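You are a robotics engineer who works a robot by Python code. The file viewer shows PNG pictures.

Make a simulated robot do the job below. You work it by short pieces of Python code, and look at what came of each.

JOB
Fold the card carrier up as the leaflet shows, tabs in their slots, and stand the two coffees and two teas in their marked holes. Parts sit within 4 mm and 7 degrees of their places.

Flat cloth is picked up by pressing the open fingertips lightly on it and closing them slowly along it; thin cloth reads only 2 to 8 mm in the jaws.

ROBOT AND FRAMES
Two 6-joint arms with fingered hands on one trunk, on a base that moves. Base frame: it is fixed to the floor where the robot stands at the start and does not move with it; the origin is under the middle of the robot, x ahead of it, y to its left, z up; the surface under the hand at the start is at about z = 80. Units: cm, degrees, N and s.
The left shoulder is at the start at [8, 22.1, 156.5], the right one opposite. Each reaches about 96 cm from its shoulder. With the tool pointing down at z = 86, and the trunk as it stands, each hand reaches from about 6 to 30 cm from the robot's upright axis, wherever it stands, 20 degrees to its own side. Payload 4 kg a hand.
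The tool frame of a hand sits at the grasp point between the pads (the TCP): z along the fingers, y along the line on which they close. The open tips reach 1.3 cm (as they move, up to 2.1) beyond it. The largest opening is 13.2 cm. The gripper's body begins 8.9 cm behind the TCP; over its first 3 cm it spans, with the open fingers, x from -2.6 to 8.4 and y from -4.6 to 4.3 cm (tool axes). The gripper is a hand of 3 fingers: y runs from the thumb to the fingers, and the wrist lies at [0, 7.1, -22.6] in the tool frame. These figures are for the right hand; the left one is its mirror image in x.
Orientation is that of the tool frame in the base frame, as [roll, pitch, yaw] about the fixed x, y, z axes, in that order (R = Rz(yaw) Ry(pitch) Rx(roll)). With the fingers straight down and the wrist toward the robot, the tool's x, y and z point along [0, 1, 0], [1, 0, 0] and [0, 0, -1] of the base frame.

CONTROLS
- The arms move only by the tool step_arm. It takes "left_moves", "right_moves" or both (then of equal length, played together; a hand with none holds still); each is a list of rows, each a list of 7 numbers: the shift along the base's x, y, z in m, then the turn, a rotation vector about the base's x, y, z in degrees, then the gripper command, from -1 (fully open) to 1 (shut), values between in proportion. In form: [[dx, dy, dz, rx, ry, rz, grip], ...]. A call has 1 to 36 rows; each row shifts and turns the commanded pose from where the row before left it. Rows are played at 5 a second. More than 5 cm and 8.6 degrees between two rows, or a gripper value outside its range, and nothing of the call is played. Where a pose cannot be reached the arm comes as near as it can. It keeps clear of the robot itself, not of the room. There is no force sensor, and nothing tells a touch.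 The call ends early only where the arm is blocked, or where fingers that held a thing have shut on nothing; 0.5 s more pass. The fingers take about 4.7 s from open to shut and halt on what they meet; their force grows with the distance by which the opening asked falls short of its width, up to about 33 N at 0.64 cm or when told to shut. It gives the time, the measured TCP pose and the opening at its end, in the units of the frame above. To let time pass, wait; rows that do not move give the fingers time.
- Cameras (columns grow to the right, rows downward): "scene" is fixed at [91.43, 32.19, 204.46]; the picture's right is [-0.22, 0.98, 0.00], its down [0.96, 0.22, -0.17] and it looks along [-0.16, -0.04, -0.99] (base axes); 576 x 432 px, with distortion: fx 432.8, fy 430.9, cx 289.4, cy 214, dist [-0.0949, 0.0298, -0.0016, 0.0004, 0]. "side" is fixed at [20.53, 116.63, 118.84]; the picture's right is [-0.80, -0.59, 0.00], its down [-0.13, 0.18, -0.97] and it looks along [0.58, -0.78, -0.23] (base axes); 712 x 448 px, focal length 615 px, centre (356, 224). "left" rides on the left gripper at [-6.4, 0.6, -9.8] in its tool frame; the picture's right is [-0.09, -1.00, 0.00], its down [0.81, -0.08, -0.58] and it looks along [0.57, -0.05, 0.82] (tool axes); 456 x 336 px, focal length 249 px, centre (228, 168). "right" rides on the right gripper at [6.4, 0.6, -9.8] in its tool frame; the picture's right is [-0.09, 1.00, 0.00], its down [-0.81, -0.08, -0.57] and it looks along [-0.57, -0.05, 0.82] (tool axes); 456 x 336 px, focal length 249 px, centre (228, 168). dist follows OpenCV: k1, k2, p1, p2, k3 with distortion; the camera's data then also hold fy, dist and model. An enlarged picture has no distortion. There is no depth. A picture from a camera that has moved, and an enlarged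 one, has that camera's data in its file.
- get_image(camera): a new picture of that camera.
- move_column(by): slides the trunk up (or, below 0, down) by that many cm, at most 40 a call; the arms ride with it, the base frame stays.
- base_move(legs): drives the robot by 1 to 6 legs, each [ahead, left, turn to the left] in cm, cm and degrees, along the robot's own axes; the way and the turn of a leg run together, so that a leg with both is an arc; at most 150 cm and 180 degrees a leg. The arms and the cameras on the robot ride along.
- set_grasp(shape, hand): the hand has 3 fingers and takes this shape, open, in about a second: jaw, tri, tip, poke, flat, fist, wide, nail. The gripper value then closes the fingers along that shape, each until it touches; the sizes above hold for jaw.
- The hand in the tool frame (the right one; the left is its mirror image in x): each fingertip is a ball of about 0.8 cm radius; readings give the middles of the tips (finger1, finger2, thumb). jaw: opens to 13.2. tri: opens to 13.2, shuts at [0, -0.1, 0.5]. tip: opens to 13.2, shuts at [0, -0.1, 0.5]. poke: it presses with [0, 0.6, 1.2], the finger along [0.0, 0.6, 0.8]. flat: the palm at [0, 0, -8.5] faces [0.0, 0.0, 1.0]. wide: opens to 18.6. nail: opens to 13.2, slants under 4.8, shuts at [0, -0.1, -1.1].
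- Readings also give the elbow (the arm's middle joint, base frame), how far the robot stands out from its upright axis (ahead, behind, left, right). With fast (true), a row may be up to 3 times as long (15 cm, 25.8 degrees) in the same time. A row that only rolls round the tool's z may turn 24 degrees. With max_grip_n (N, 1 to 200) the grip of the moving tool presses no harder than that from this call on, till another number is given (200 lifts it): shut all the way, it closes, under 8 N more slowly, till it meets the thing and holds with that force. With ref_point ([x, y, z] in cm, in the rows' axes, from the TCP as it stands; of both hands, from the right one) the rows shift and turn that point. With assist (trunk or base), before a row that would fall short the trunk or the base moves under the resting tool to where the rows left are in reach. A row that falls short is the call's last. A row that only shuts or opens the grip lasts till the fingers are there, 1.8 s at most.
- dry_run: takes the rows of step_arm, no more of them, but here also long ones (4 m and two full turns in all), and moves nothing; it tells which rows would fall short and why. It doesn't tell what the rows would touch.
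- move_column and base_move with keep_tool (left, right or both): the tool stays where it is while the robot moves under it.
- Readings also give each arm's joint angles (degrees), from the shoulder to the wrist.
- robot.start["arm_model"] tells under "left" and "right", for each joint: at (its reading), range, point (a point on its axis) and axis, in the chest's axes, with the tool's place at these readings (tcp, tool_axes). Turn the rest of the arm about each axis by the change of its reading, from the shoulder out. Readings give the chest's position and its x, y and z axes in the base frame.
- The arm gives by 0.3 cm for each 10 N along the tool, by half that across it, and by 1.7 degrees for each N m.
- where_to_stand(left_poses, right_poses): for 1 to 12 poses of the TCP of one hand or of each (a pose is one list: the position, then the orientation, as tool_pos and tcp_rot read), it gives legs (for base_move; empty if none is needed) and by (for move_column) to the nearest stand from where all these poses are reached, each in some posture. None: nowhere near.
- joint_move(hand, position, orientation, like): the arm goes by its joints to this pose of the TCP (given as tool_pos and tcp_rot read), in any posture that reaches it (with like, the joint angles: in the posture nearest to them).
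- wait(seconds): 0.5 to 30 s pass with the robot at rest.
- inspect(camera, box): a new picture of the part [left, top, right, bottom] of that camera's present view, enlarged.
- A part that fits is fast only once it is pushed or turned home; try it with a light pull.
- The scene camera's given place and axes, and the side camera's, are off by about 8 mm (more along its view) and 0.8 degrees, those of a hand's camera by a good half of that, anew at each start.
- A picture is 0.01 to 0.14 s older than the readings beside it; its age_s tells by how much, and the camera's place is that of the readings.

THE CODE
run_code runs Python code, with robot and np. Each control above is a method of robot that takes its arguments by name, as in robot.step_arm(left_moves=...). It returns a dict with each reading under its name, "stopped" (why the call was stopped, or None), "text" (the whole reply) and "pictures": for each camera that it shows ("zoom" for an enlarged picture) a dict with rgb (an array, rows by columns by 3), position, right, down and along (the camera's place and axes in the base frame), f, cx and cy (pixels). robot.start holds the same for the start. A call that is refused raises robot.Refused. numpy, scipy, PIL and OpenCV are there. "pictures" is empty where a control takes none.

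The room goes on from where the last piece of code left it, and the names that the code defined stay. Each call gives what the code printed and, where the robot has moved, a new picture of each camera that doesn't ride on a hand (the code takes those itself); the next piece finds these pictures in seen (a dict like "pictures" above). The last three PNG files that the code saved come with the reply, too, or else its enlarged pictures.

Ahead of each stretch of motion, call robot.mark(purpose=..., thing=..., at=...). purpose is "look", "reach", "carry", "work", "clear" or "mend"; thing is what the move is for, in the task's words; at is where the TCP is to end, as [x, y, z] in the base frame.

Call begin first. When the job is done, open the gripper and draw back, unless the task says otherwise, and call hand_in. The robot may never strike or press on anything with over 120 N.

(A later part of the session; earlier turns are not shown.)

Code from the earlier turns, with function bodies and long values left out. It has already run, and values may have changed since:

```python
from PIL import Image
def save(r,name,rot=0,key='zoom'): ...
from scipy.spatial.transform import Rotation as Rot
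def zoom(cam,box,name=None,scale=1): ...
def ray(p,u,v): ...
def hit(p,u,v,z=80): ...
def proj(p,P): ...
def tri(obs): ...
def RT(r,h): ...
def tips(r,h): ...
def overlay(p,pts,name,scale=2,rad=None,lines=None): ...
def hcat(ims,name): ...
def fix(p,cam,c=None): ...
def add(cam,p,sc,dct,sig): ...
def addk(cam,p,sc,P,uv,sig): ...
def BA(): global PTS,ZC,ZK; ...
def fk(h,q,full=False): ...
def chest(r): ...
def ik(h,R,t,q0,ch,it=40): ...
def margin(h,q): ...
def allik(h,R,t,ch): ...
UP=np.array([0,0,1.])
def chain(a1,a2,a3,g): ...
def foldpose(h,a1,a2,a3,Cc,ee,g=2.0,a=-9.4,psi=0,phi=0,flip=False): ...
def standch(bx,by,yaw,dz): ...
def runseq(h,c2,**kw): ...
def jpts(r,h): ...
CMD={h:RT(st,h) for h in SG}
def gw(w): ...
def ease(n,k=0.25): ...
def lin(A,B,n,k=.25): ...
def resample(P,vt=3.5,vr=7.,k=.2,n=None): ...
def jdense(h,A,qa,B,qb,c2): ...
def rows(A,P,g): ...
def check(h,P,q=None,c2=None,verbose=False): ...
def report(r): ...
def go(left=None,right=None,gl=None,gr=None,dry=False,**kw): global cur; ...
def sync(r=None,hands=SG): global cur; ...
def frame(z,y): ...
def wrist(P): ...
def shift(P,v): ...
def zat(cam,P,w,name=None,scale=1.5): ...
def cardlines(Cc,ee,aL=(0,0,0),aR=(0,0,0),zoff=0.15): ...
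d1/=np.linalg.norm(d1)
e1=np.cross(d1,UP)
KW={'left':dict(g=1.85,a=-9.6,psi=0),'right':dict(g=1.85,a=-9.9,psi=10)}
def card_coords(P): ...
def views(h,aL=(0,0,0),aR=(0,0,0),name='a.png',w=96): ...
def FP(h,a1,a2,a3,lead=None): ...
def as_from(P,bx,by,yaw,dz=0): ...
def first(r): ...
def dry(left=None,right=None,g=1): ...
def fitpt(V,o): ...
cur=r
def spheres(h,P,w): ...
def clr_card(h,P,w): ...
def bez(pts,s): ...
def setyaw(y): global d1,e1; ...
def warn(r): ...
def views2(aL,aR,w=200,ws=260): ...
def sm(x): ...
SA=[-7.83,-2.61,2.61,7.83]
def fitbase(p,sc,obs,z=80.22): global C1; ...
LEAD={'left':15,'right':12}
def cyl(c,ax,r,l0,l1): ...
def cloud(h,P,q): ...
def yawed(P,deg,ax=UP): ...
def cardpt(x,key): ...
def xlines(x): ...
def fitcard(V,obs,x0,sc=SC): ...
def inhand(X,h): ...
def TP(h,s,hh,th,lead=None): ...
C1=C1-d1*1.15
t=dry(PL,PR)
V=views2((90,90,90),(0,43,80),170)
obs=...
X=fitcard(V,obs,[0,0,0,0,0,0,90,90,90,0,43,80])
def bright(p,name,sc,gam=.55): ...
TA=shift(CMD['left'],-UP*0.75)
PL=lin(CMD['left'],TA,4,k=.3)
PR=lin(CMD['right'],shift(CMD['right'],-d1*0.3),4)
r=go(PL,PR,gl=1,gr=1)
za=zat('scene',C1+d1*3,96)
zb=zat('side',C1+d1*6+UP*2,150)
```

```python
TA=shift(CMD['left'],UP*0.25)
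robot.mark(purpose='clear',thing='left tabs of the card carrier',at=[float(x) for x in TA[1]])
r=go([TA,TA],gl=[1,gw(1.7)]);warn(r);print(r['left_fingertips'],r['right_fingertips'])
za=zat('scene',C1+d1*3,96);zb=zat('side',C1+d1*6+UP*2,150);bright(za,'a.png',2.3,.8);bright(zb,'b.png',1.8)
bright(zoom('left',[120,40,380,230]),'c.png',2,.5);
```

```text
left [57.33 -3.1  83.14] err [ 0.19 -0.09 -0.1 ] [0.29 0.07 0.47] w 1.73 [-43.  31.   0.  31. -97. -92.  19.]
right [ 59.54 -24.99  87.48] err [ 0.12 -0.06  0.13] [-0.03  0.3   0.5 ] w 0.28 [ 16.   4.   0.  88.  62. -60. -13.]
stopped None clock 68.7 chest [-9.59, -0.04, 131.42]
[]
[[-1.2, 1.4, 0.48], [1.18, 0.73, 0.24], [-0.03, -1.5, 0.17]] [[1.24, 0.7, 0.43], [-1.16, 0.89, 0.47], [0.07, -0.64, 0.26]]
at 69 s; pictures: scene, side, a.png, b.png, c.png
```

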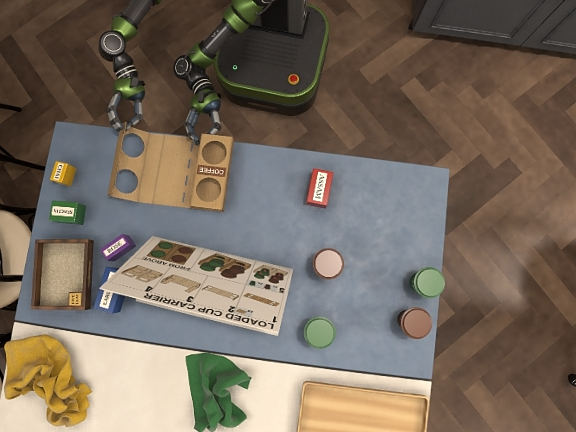

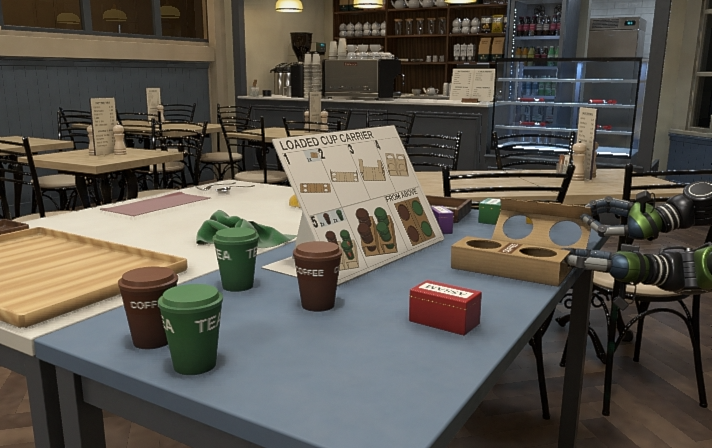

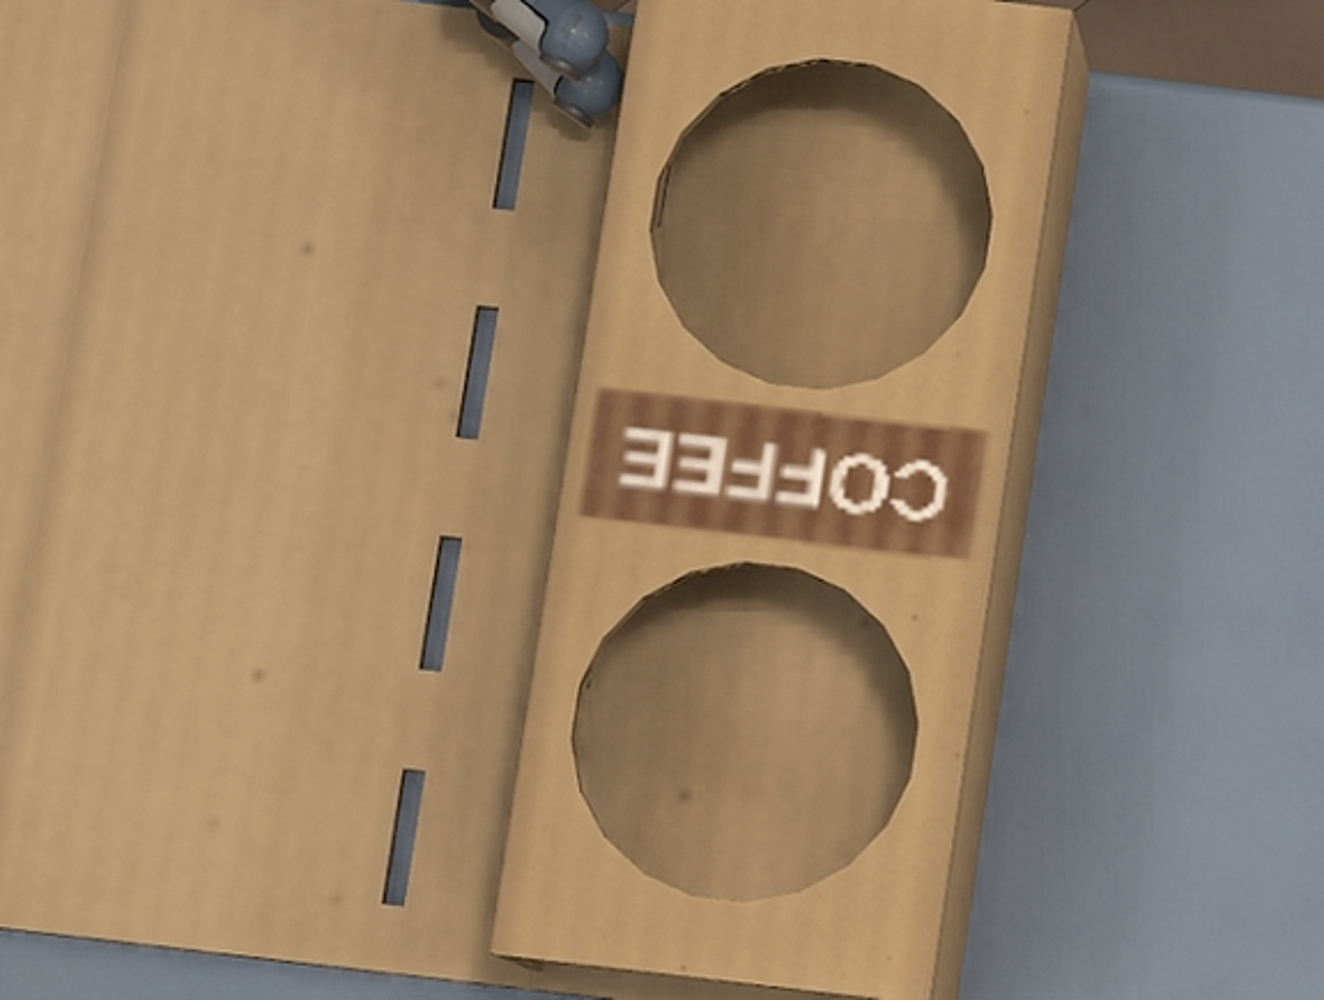

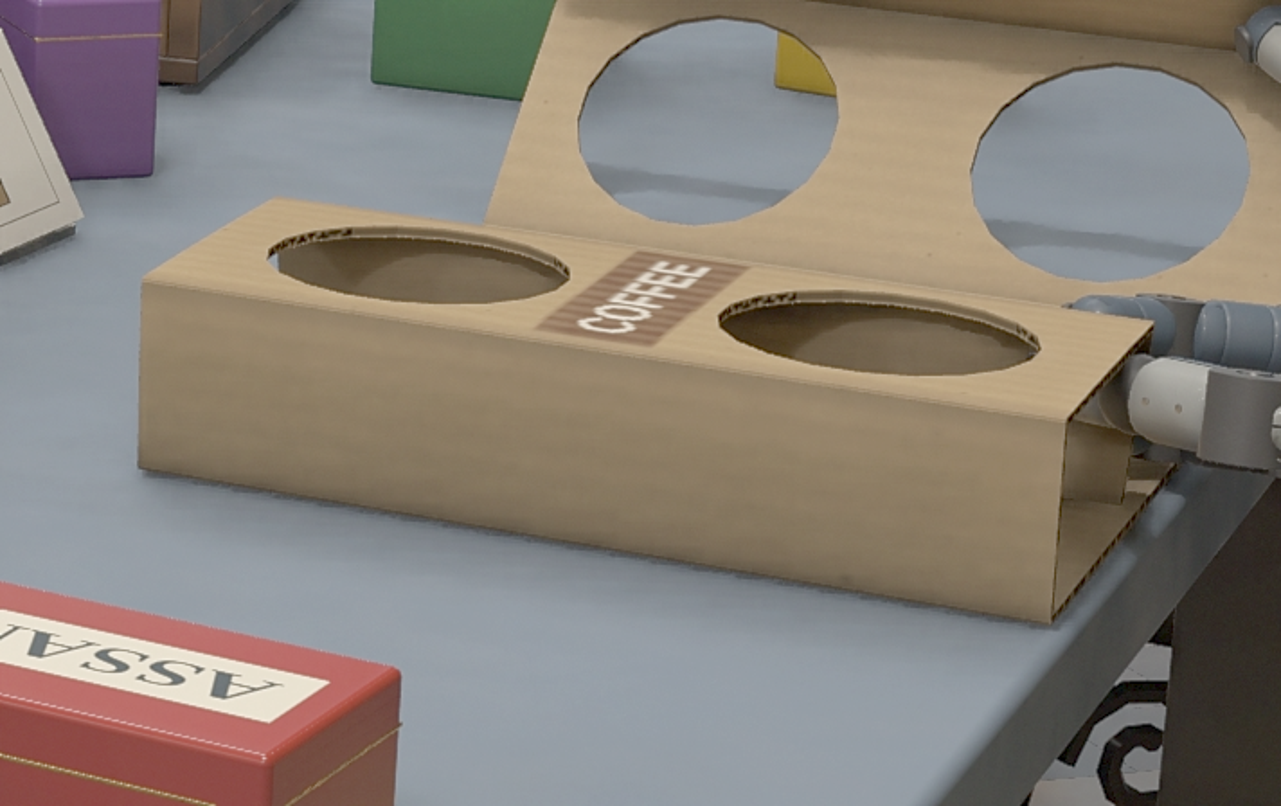

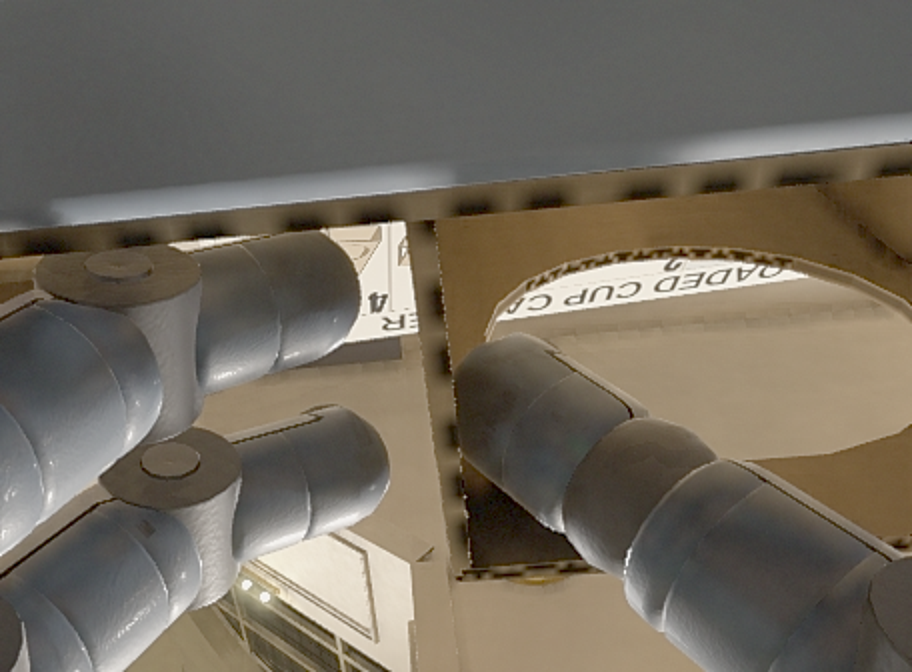

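```python
fitbase(fix(za,'scene'),2.3,{(SA[0],-1.62):(513,145),(SA[1],-1.62):(477,373),(SA[2],-1.62):(441,603),(SA[3],-1.62):(404,837)})
sync(hands=['left'])
tilt=np.radians(33);wp=3.6;yy=wp/2+.85
Rp=frame(np.sin(tilt)*e1-np.cos(tilt)*UP,d1)
ft=np.array([[1.2,yy,.5],[-1.2,yy,.5],[0,-yy,.4]]);w=ft@Rp.T;lo=np.argmin(w[:2,2])
ang=np.arctan2(w[2,2]-w[lo,2],2*yy);Rp=Rot.from_rotvec(e1*ang).as_matrix()@Rp;w=ft@Rp.T;print(w)
PRESS=(Rp,C1+e1*-1.0+d1*2.6+UP*(4.81+0.87)-w[2])
print(card_coords(w+PRESS[1]))
c0=chest(cur);qL=[q for q in allik('left',*PRESS,c0) if q[5]<0][0];print(qL)
A=shift(CMD['left'],-e1*3.2+d1*.5+UP*.15);qa=check('left',[A])[1][0]
Bp=shift(PRESS,UP*1.2)
D=jdense('left',A,qa,Bp,qL,c0)
ctrl=[A[1],A[1]-e1*3+UP*5+d1*3,Bp[1]-e1*9+UP*5+d1*2,Bp[1]+UP*3,Bp[1]]
D2=[CMD['left'],shift(CMD['left'],-e1*.8+d1*.35)]+[(p[0],bez(ctrl,s)) for p,s in zip(D,np.linspace(0,1,len(D)))]
PL=resample(D2,vt=1.8,vr=8.3,k=.1);m,Q=check('left',PL);print(len(PL),m,Q[:,3].round(),Q[:,5].round())
def clr_box(h,P,w,lo,hi):
    c,rad=spheres(h,P,w);c=card_coords(c);return (np.linalg.norm(np.maximum(0,np.maximum(np.array(lo)-c,c-np.array(hi))),axis=1)-rad).min()
print(np.array([clr_box('left',p,2.5,[-10.75,1.5,0],[10.75,10.75,4.8]) for p in PL]))
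def hh(PLp,wl,PRp,wr):
    a,ra=spheres('left',PLp,wl);b,rb=spheres('right',PRp,wr);return (np.linalg.norm(a[:,None]-b[None],axis=2)-ra[:,None]-rb[None]).min()
LEAD['right']=9
print(np.array([hh(PRESS,wp,FP('right',a,90,90),.3) for a in range(0,91,10)]))
print(dry(PL+[PRESS]))
print(dry(PL[3::5]+[PRESS]*9,[CMD['right']]*len(PL[3::5])+[FP('right',0,a,90) for a in (50,70,90)]+[FP('right',a,90,90) for a in range(15,91,15)]))
```

```text
shift [[0.01 0.01 0.  ]] yaw 6.204942059137828 res 0.034302006315414246
[[-1.03  2.68 -0.7 ]
 [ 0.99  2.72  0.6 ]
 [ 0.5  -2.54 -0.7 ]]
[[-1.95  7.95  5.68]
 [ 0.06  7.77  6.97]
 [-1.    2.6   5.68]]
[-17.58  31.66   0.    72.3   21.6  -65.75  97.49]
27 17.068430295687733 [33. 39. 45. 53. 58. 63. 66. 69. 72. 73. 75. 76. 76. 77. 77. 76. 76. 76. 75. 75. 74. 74. 73. 73. 73. 74. 74.] [-92. -93. -94. -94. -95. -96. -96. -97. -98. -98. -98. -98. -97. -96. -95. -94. -92. -90. -88. -86. -83. -80. -77. -74. -71. -69. -67.]
[-0.95 -0.85  0.63  1.11  1.12  1.05  1.36  1.79  1.8   1.81  1.84  1.95  2.    1.88  1.97  1.9   1.8   2.03  2.35  2.36  2.25  2.1   1.93  1.72
  1.49  1.3   1.1 ]
[11.19  9.16  7.35  5.93  5.1   4.44  4.36  4.2   4.47  5.37]
['every row is in reach']
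['every row is in reach']
at 69 s; pictures: scene, side
```

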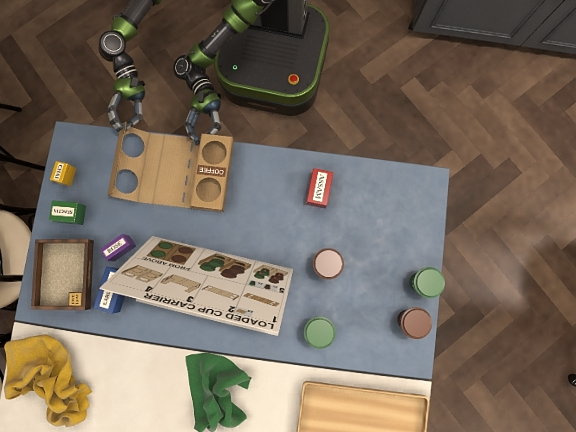

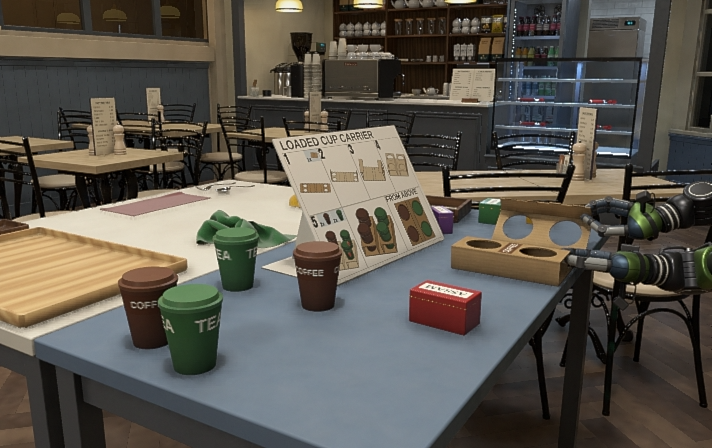

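```python
PRESS=shift(PRESS,e1*1.0)
A=shift(CMD['left'],-e1*3.8+d1*.4+UP*.15);qa=check('left',[A])[1][0]
Bp=shift(PRESS,UP*1.0)
D=jdense('left',A,qa,Bp,qL,c0)
ctrl=[A[1],A[1]-e1*3+UP*5+d1*3,Bp[1]-e1*10+UP*6+d1*2,Bp[1]+UP*3.5,Bp[1]]
D2=[shift(CMD['left'],-e1*.4+d1*.3+UP*.1)]+[(p[0],bez(ctrl,s)) for p,s in zip(D,np.linspace(0,1,len(D)))]
PL=[D2[0]]+resample(D2,vt=1.8,vr=8.3,k=.1)+[shift(PRESS,UP*z) for z in (.55,.15,-.2)]
g=[gw(1.7)]*5+[gw(3.6)]*(len(PL)-5)
t=dry(PL);print(t,len(PL))
if 'every' in t[0]:
    robot.mark(purpose='reach',thing='left tube of the card carrier',at=[float(x) for x in PRESS[1]])
    r=go(PL,gl=g);warn(r);print(r['left_fingertips'],card_coords(tips(r,'left')))
    V=views2((90,90,90),(0,43,85),170)
```

```text
['every row is in reach'] 31
left [65.96  1.76 86.59] err [-0.08  0.1   0.39] [ 0.24 -0.05  0.06] w 3.65 [-18.  33.   0.  71.  21. -65.  97.]
right [ 59.37 -24.95  87.45] err [-0.05 -0.02  0.1 ] [-0.03  0.3   0.6 ] w 0.26 [ 16.   4.   0.  88.  62. -60. -13.]
stopped None clock 75.4 chest [-9.76, -0.13, 131.44]
[]
[[-1.19, 2.56, 0.52], [1.17, 2.63, 0.55], [-0.05, -2.84, 0.41]] [[ 0.99  7.8   7.14]
 [-0.97  8.05  5.85]
 [-0.02  2.52  5.85]]
at 75 s; pictures: scene, side, a.png, b.png, c.png
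```

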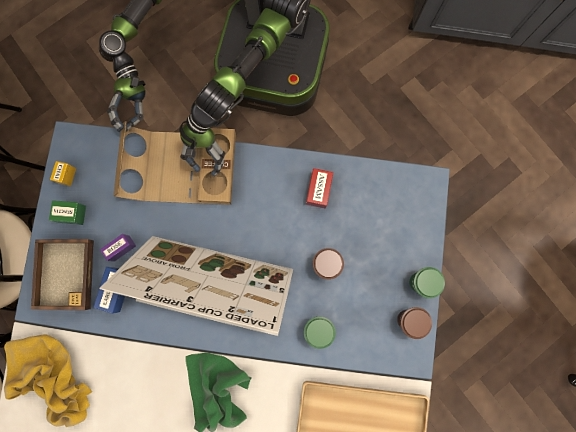

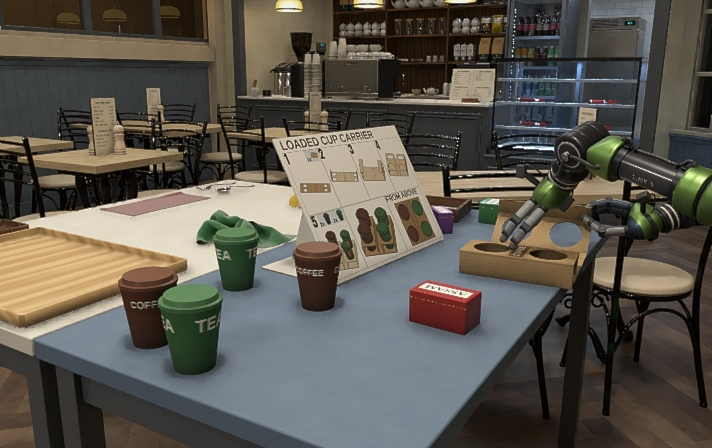

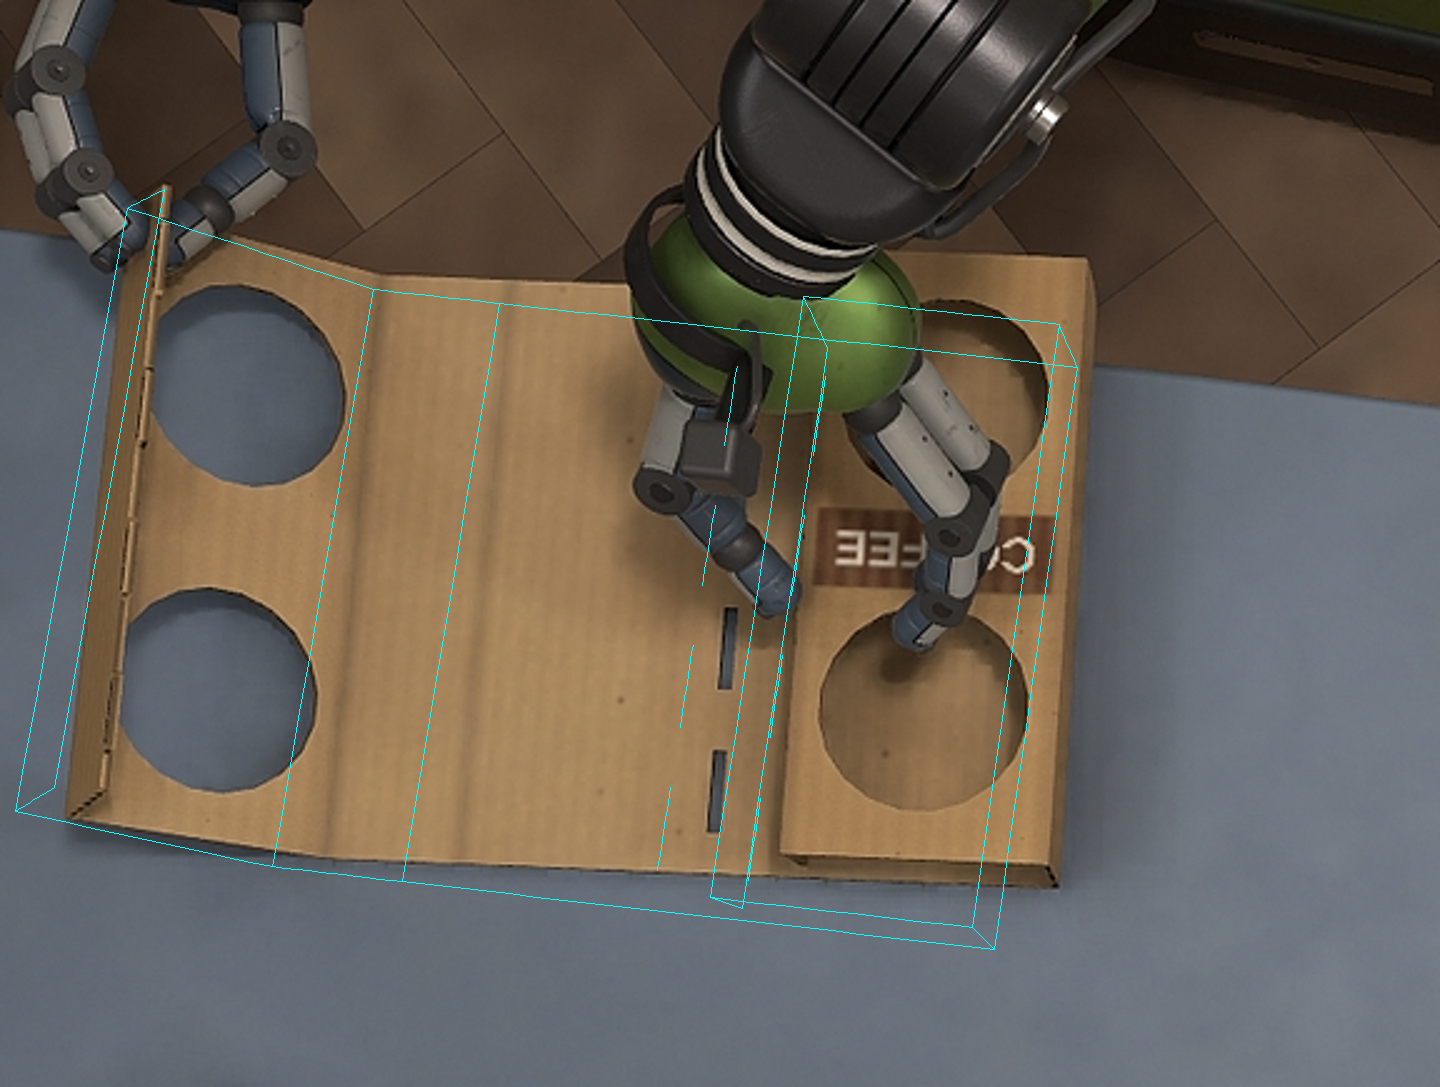

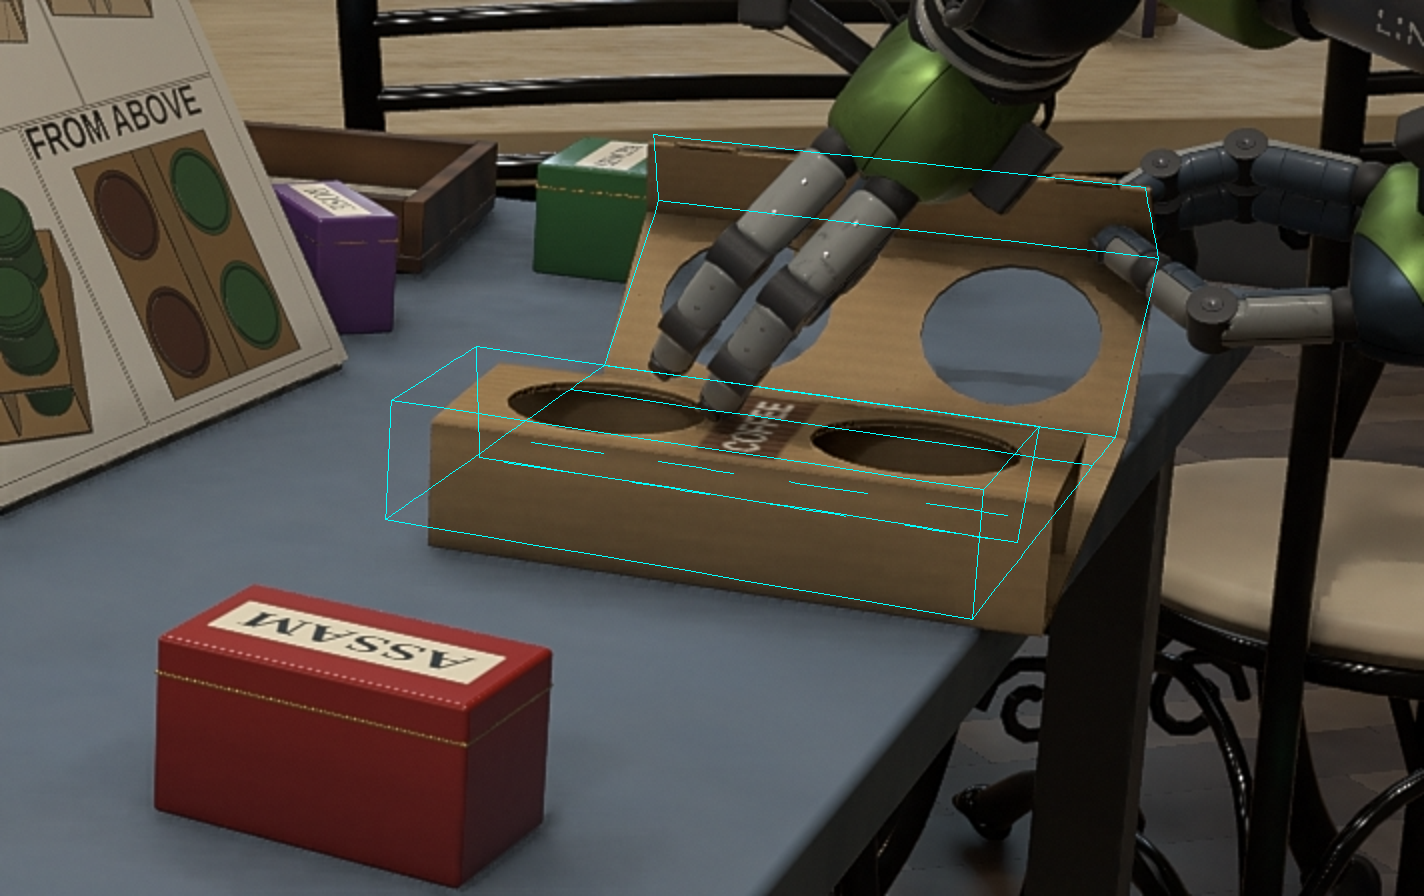

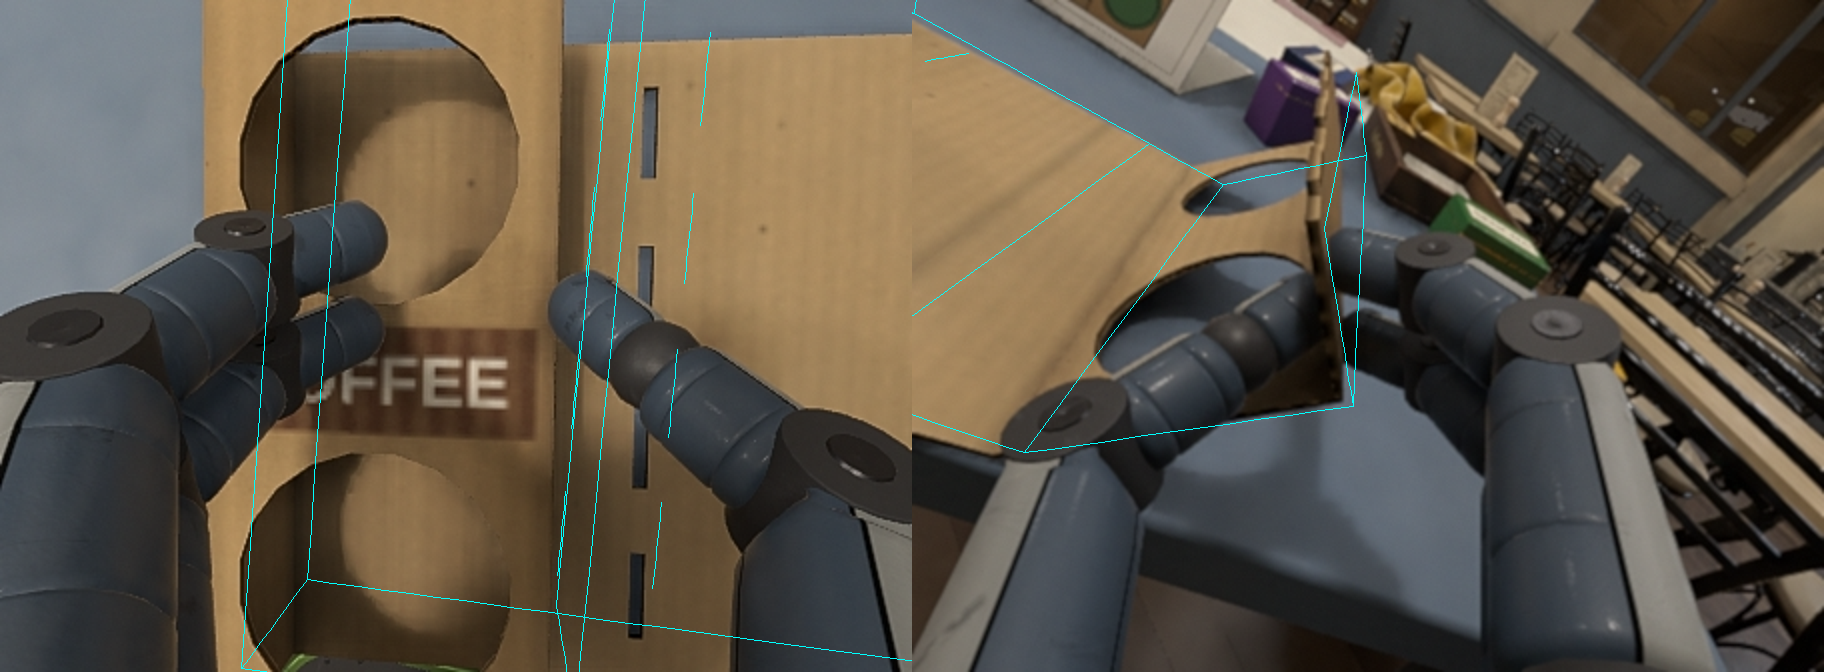

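```python
obs={'scene':{'L2n':(1085,258),'L2f':(1046,863),'L3f':(783,855),'sR2':(728,648),'sR3':(716,791),'R2f':(326,857),'R3f':(68,821),'R4f':(103,790),'R4n':(167,186),'L1f':(1056,885)},
'side':{'L1n':(1046,632),'L1f':(428,543),'L2n':(1052,504),'L2f':(431,424),'L3n':(1085,438),'L3f':(497,366)},
'left':{'sR3':(650,133),'sR0':(636,596)},'right':{'R4n':(402,218),'R3n':(426,400)}}
X=fitcard(V,obs,[-1,1,0,0,0,4,90,90,90,0,43,80])
C1=C1+e1*X[0]+d1*X[1];setyaw(np.degrees(np.arctan2(e1[1],e1[0]))+X[5]);X[[0,1,5]]=0
inhand(X,'right');print(C1,card_coords(tips(cur,'left')))
KW['right']['a']=card_coords(CMD['right'][1])[0,0];KW['right']['g']=1.58;print(KW)
D=[FP('right',0,a,85+5*(a-43)/47,lead=9*min(1,(a-43)/25)) for a in np.linspace(43,90,15)]+[FP('right',a,90,90) for a in np.linspace(3,81,27)]
dR=Rot.from_matrix(CMD['right'][0]@D[0][0].T).as_rotvec();dt=CMD['right'][1]-D[0][1];print(np.degrees(dR),dt)
D=[(Rot.from_rotvec(dR*max(0,1-i/10)).as_matrix()@p[0],p[1]+dt*max(0,1-i/10)) for i,p in enumerate(D)]
PR=resample(D,vt=1.6,vr=7.5,k=.15);print(len(PR))
H=shift(CMD['left'],-UP*.12);PL=[H]*len(PR)
print(min(hh(H,3.6,p,.3) for p in PR))
t=dry(PL,PR);print(t)
if 'every' in t[0] and abs(X[2])<.3:
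    robot.mark(purpose='work',thing='right side of the card carrier',at=[float(x) for x in FP('right',90,90,90)[1]])
    r=go(PL,PR,gr=1);warn(r);print(r['left_fingertips'],r['right_fingertips'])
    V=views2((90,90,90),(81,90,90),150,220)
```

```text
pos [-1.67  1.08  0.1 ] rot [-0.22  0.42  4.19] L [85.83 94.77 90.  ] R [-1.41 43.53 83.34] rms 0.077 0.27
right panel 125.7 lead 1.4 g 1.55 n 0.06 depth 1.09
[65.05 -2.57 80.02] [[3.14 6.5  7.14]
 [1.2  6.9  5.85]
 [1.75 1.32 5.85]]
{'left': {'g': 1.38, 'a': np.float64(-9.561968620134149), 'psi': 0}, 'right': {'g': 1.58, 'a': np.float64(-9.572821156368526), 'psi': 0}}
[ 0.99  0.14 -4.2 ] [ 0.01 -0.08 -0.08]
23
4.899769531952289
['every row is in reach']
left [66.15  1.79 86.55] err [0.11 0.13 0.47] [ 0.49 -0.15 -0.08] w 3.35 [-18.  33.   0.  70.  21. -65.  97.]
right [56.05 -6.41 84.61] err [0.03 0.01 0.13] [-0.06  0.08 -0.7 ] w 0.29 [-29.   4.   0.  76. -96. -60.  12.]
stopped None clock 80.7 chest [-9.78, -0.09, 131.42]
[]
[[-1.19, 2.56, 0.52], [1.2, 1.39, 0.19], [-0.05, -2.84, 0.41]] [[1.23, 0.72, 0.36], [-1.2, 0.38, 0.32], [0.04, -0.86, 0.31]]
at 81 s; pictures: scene, side, a.png, b.png, c.png
```

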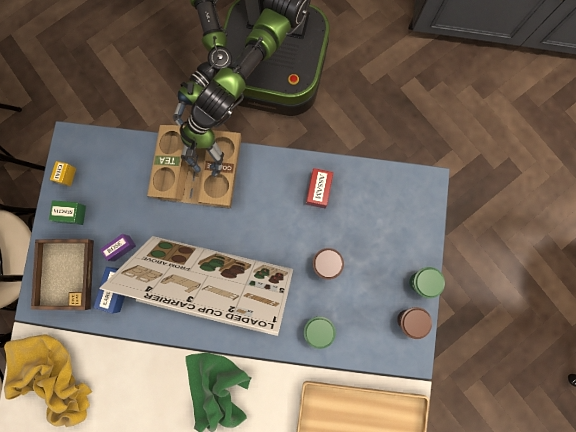

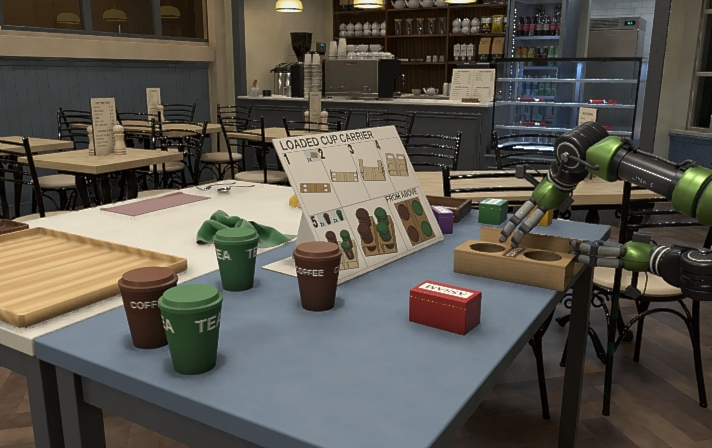

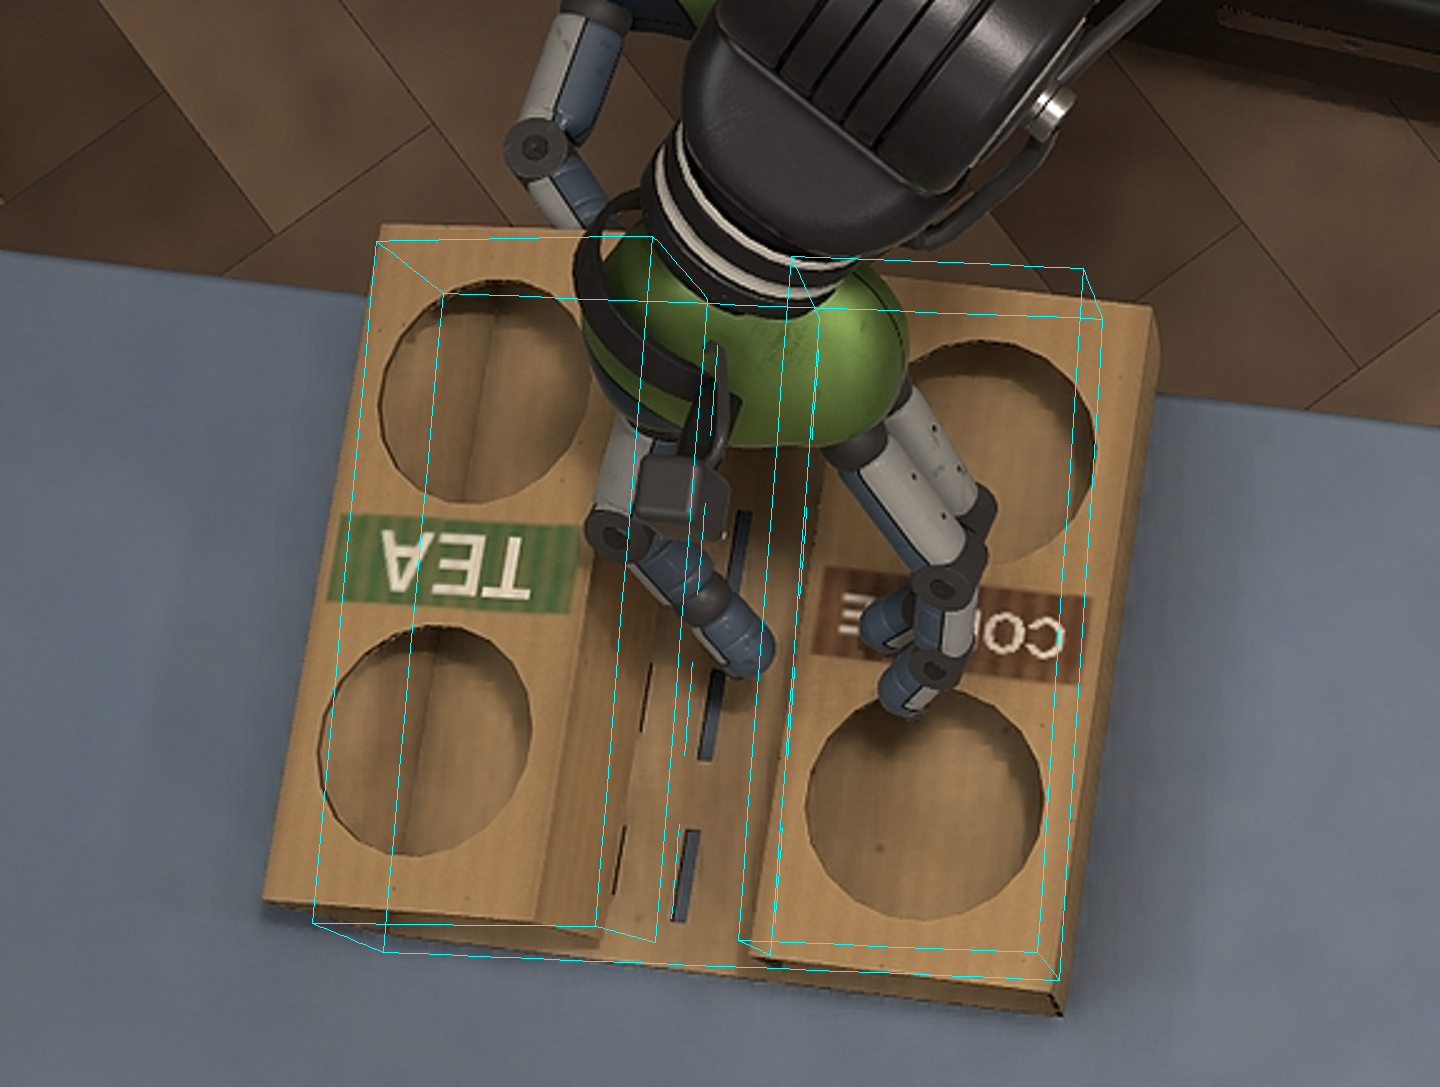

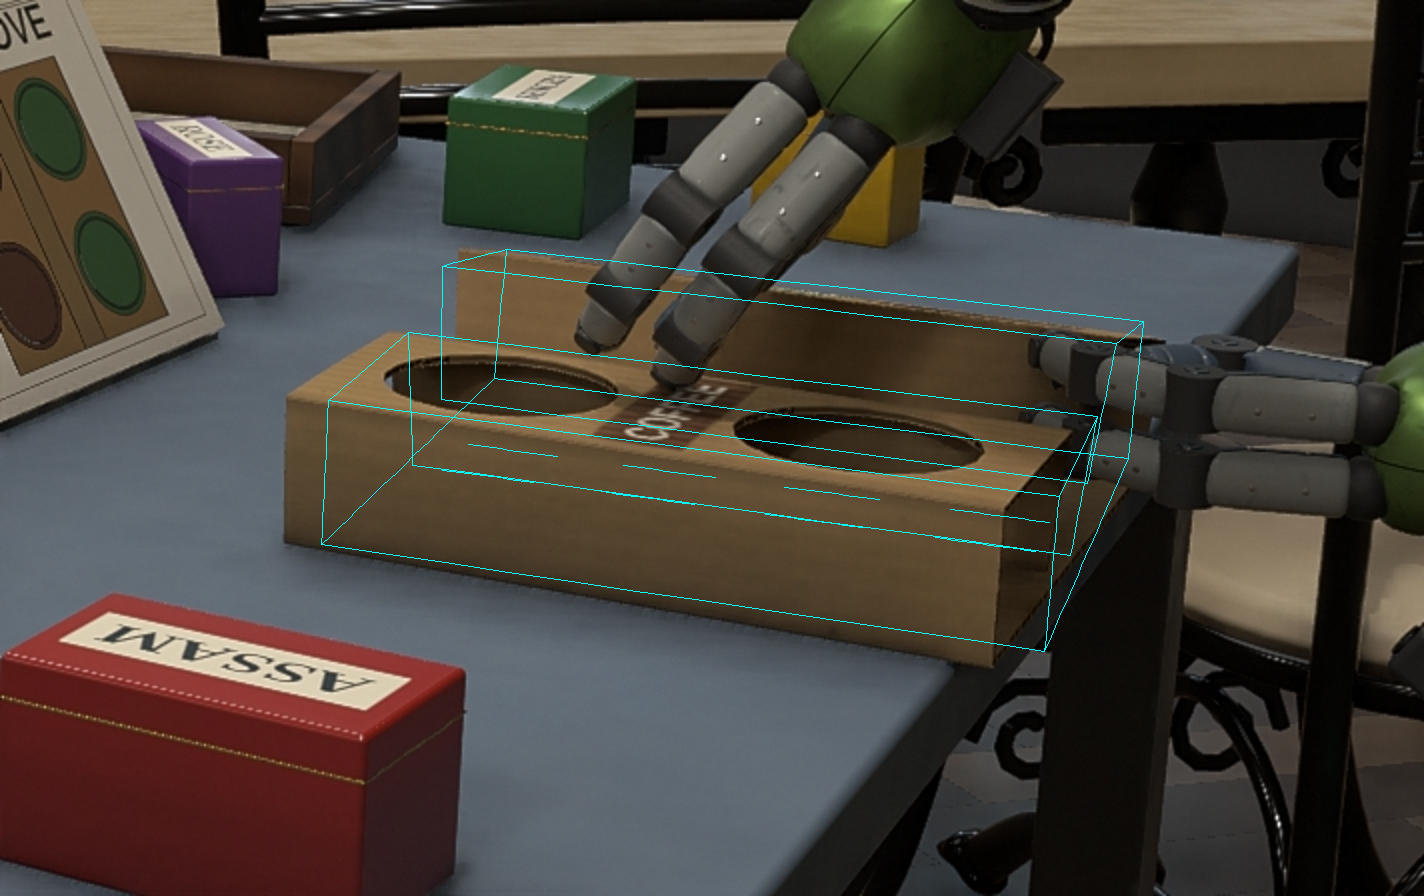

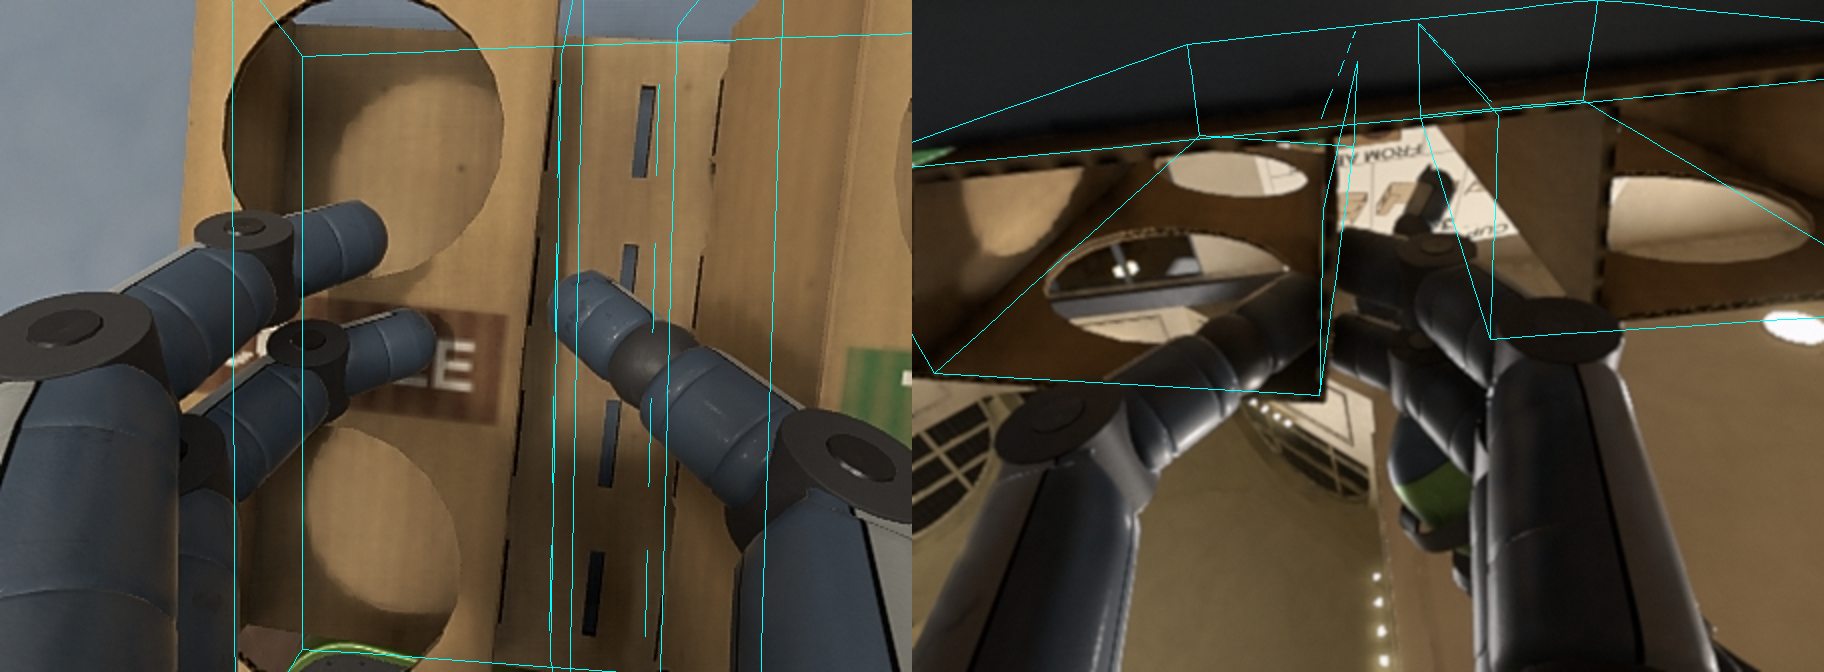

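```python
obs={'scene':{'L2n':(1147,307),'L2f':(1048,992),'L3f':(753,955),'sR2':(712,716),'sR3':(685,876),'L1f':(1060,1013),'R2f':(266,901),'R2n':(384,225),'R3f':(530,920),'R4f':(595,940)},
'side':{'L1n':(993,664),'L1f':(285,541),'L2n':(1004,511),'L2f':(287,399),'L3n':(1071,431),'L3f':(388,335),'R3f':(459,251)},
'left':{'sR3':(644,132),'sR0':(593,594),'sR1':(610,444)},'right':{'R4n':(416,200),'R3n':(410,396)}}
X=fitcard(V,obs,[0,1,0.5,-4,0,-4,90,90,90,50,120,90])
for k in ('L1','L2','L3','L4','R1','R2','R3','R4'): print(k,card_coords(cardpt(X,k+'n')),card_coords(cardpt(X,k+'f')))
print(chain(*X[9:],4.8)[0])
```

```text
pos [0.28 1.06 0.11] rot [-0.43  0.18 -4.8 ] L [87.23 93.33 90.  ] R [ 54.64 112.22  92.83] rms 0.083 0.21
L1 [[-9.55 12.52  0.07]] [[11.88 10.73  0.  ]]
L2 [[-9.51 12.78  4.72]] [[11.91 10.98  4.65]]
L3 [[-10.27   3.77   4.7 ]] [[11.16  1.98  4.63]]
L4 [[-9.89  3.75  0.2 ]] [[10.75  2.02  0.13]]
R1 [[-11.32  -8.6    0.23]] [[ 10.1  -10.4    0.16]]
R2 [[-11.53 -11.26   4.05]] [[  9.89 -13.06   3.98]]
R3 [[-10.79  -2.47   6.04]] [[10.63 -4.27  5.97]]
R4 [[-10.35  -1.74   1.6 ]] [[10.3  -3.47  1.54]]
[[10.6   0.  ]
 [13.3   3.8 ]
 [ 4.49  5.86]
 [ 3.63  1.13]]
at 81 s; pictures: none, as the robot has not moved
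```

```python
def rebase():
    global C1
    C1=C1+e1*X[0]+d1*X[1];setyaw(np.degrees(np.arctan2(e1[1],e1[0]))+X[5]);X[[0,1,5]]=0
    KW['right']['a']=card_coords(CMD['right'][1])[0,0]
rebase();inhand(X,'right');print(KW,card_coords(CMD['right'][1]),card_coords(tips(cur,'left')))
T=yawed(TP('right',1.6,0.65,266,lead=9),3);print(card_coords(T[1]))
PR=lin(CMD['right'],T,7,k=.3)
robot.mark(purpose='work',thing='right tabs of the card carrier',at=[float(x) for x in T[1]])
r=go(None,PR,gr=1);warn(r);print(r['left_fingertips'],r['right_fingertips'])
V=views2((90,90,90),(85,90,91),150,220)
```

```text
right panel 260.1 lead 9.9 g 1.5 n -0.17 depth 1.22
{'left': {'g': 1.38, 'a': np.float64(-9.561968620134149), 'psi': 0}, 'right': {'g': 1.58, 'a': np.float64(-9.545991530189983), 'psi': 0}} [[-9.55 -4.03  4.46]] [[2.59 5.67 7.12]
 [0.42 4.64 5.93]
 [1.63 0.39 5.8 ]]
[[-9.55 -1.82  3.86]]
left [66.05  1.58 86.66] err [ 0.01 -0.08  0.58] [ 0.57 -0.04  0.08] w 3.8 [-18.  33.   0.  70.  21. -65.  97.]
right [55.75 -4.45 83.99] err [-0.05 -0.23  0.11] [-0.    0.03 -0.6 ] w 0.27 [ -32.    6.    0.   71. -100.  -66.   12.]
stopped None clock 82.8 chest [-9.8, -0.12, 131.43]
[]
[[-1.19, 2.56, 0.52], [1.18, 3.19, 0.59], [-0.05, -2.84, 0.41]] [[1.23, 0.72, 0.36], [-1.2, 0.38, 0.32], [0.04, -0.86, 0.31]]
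at 83 s; pictures: scene, side, a.png, b.png, c.png
```

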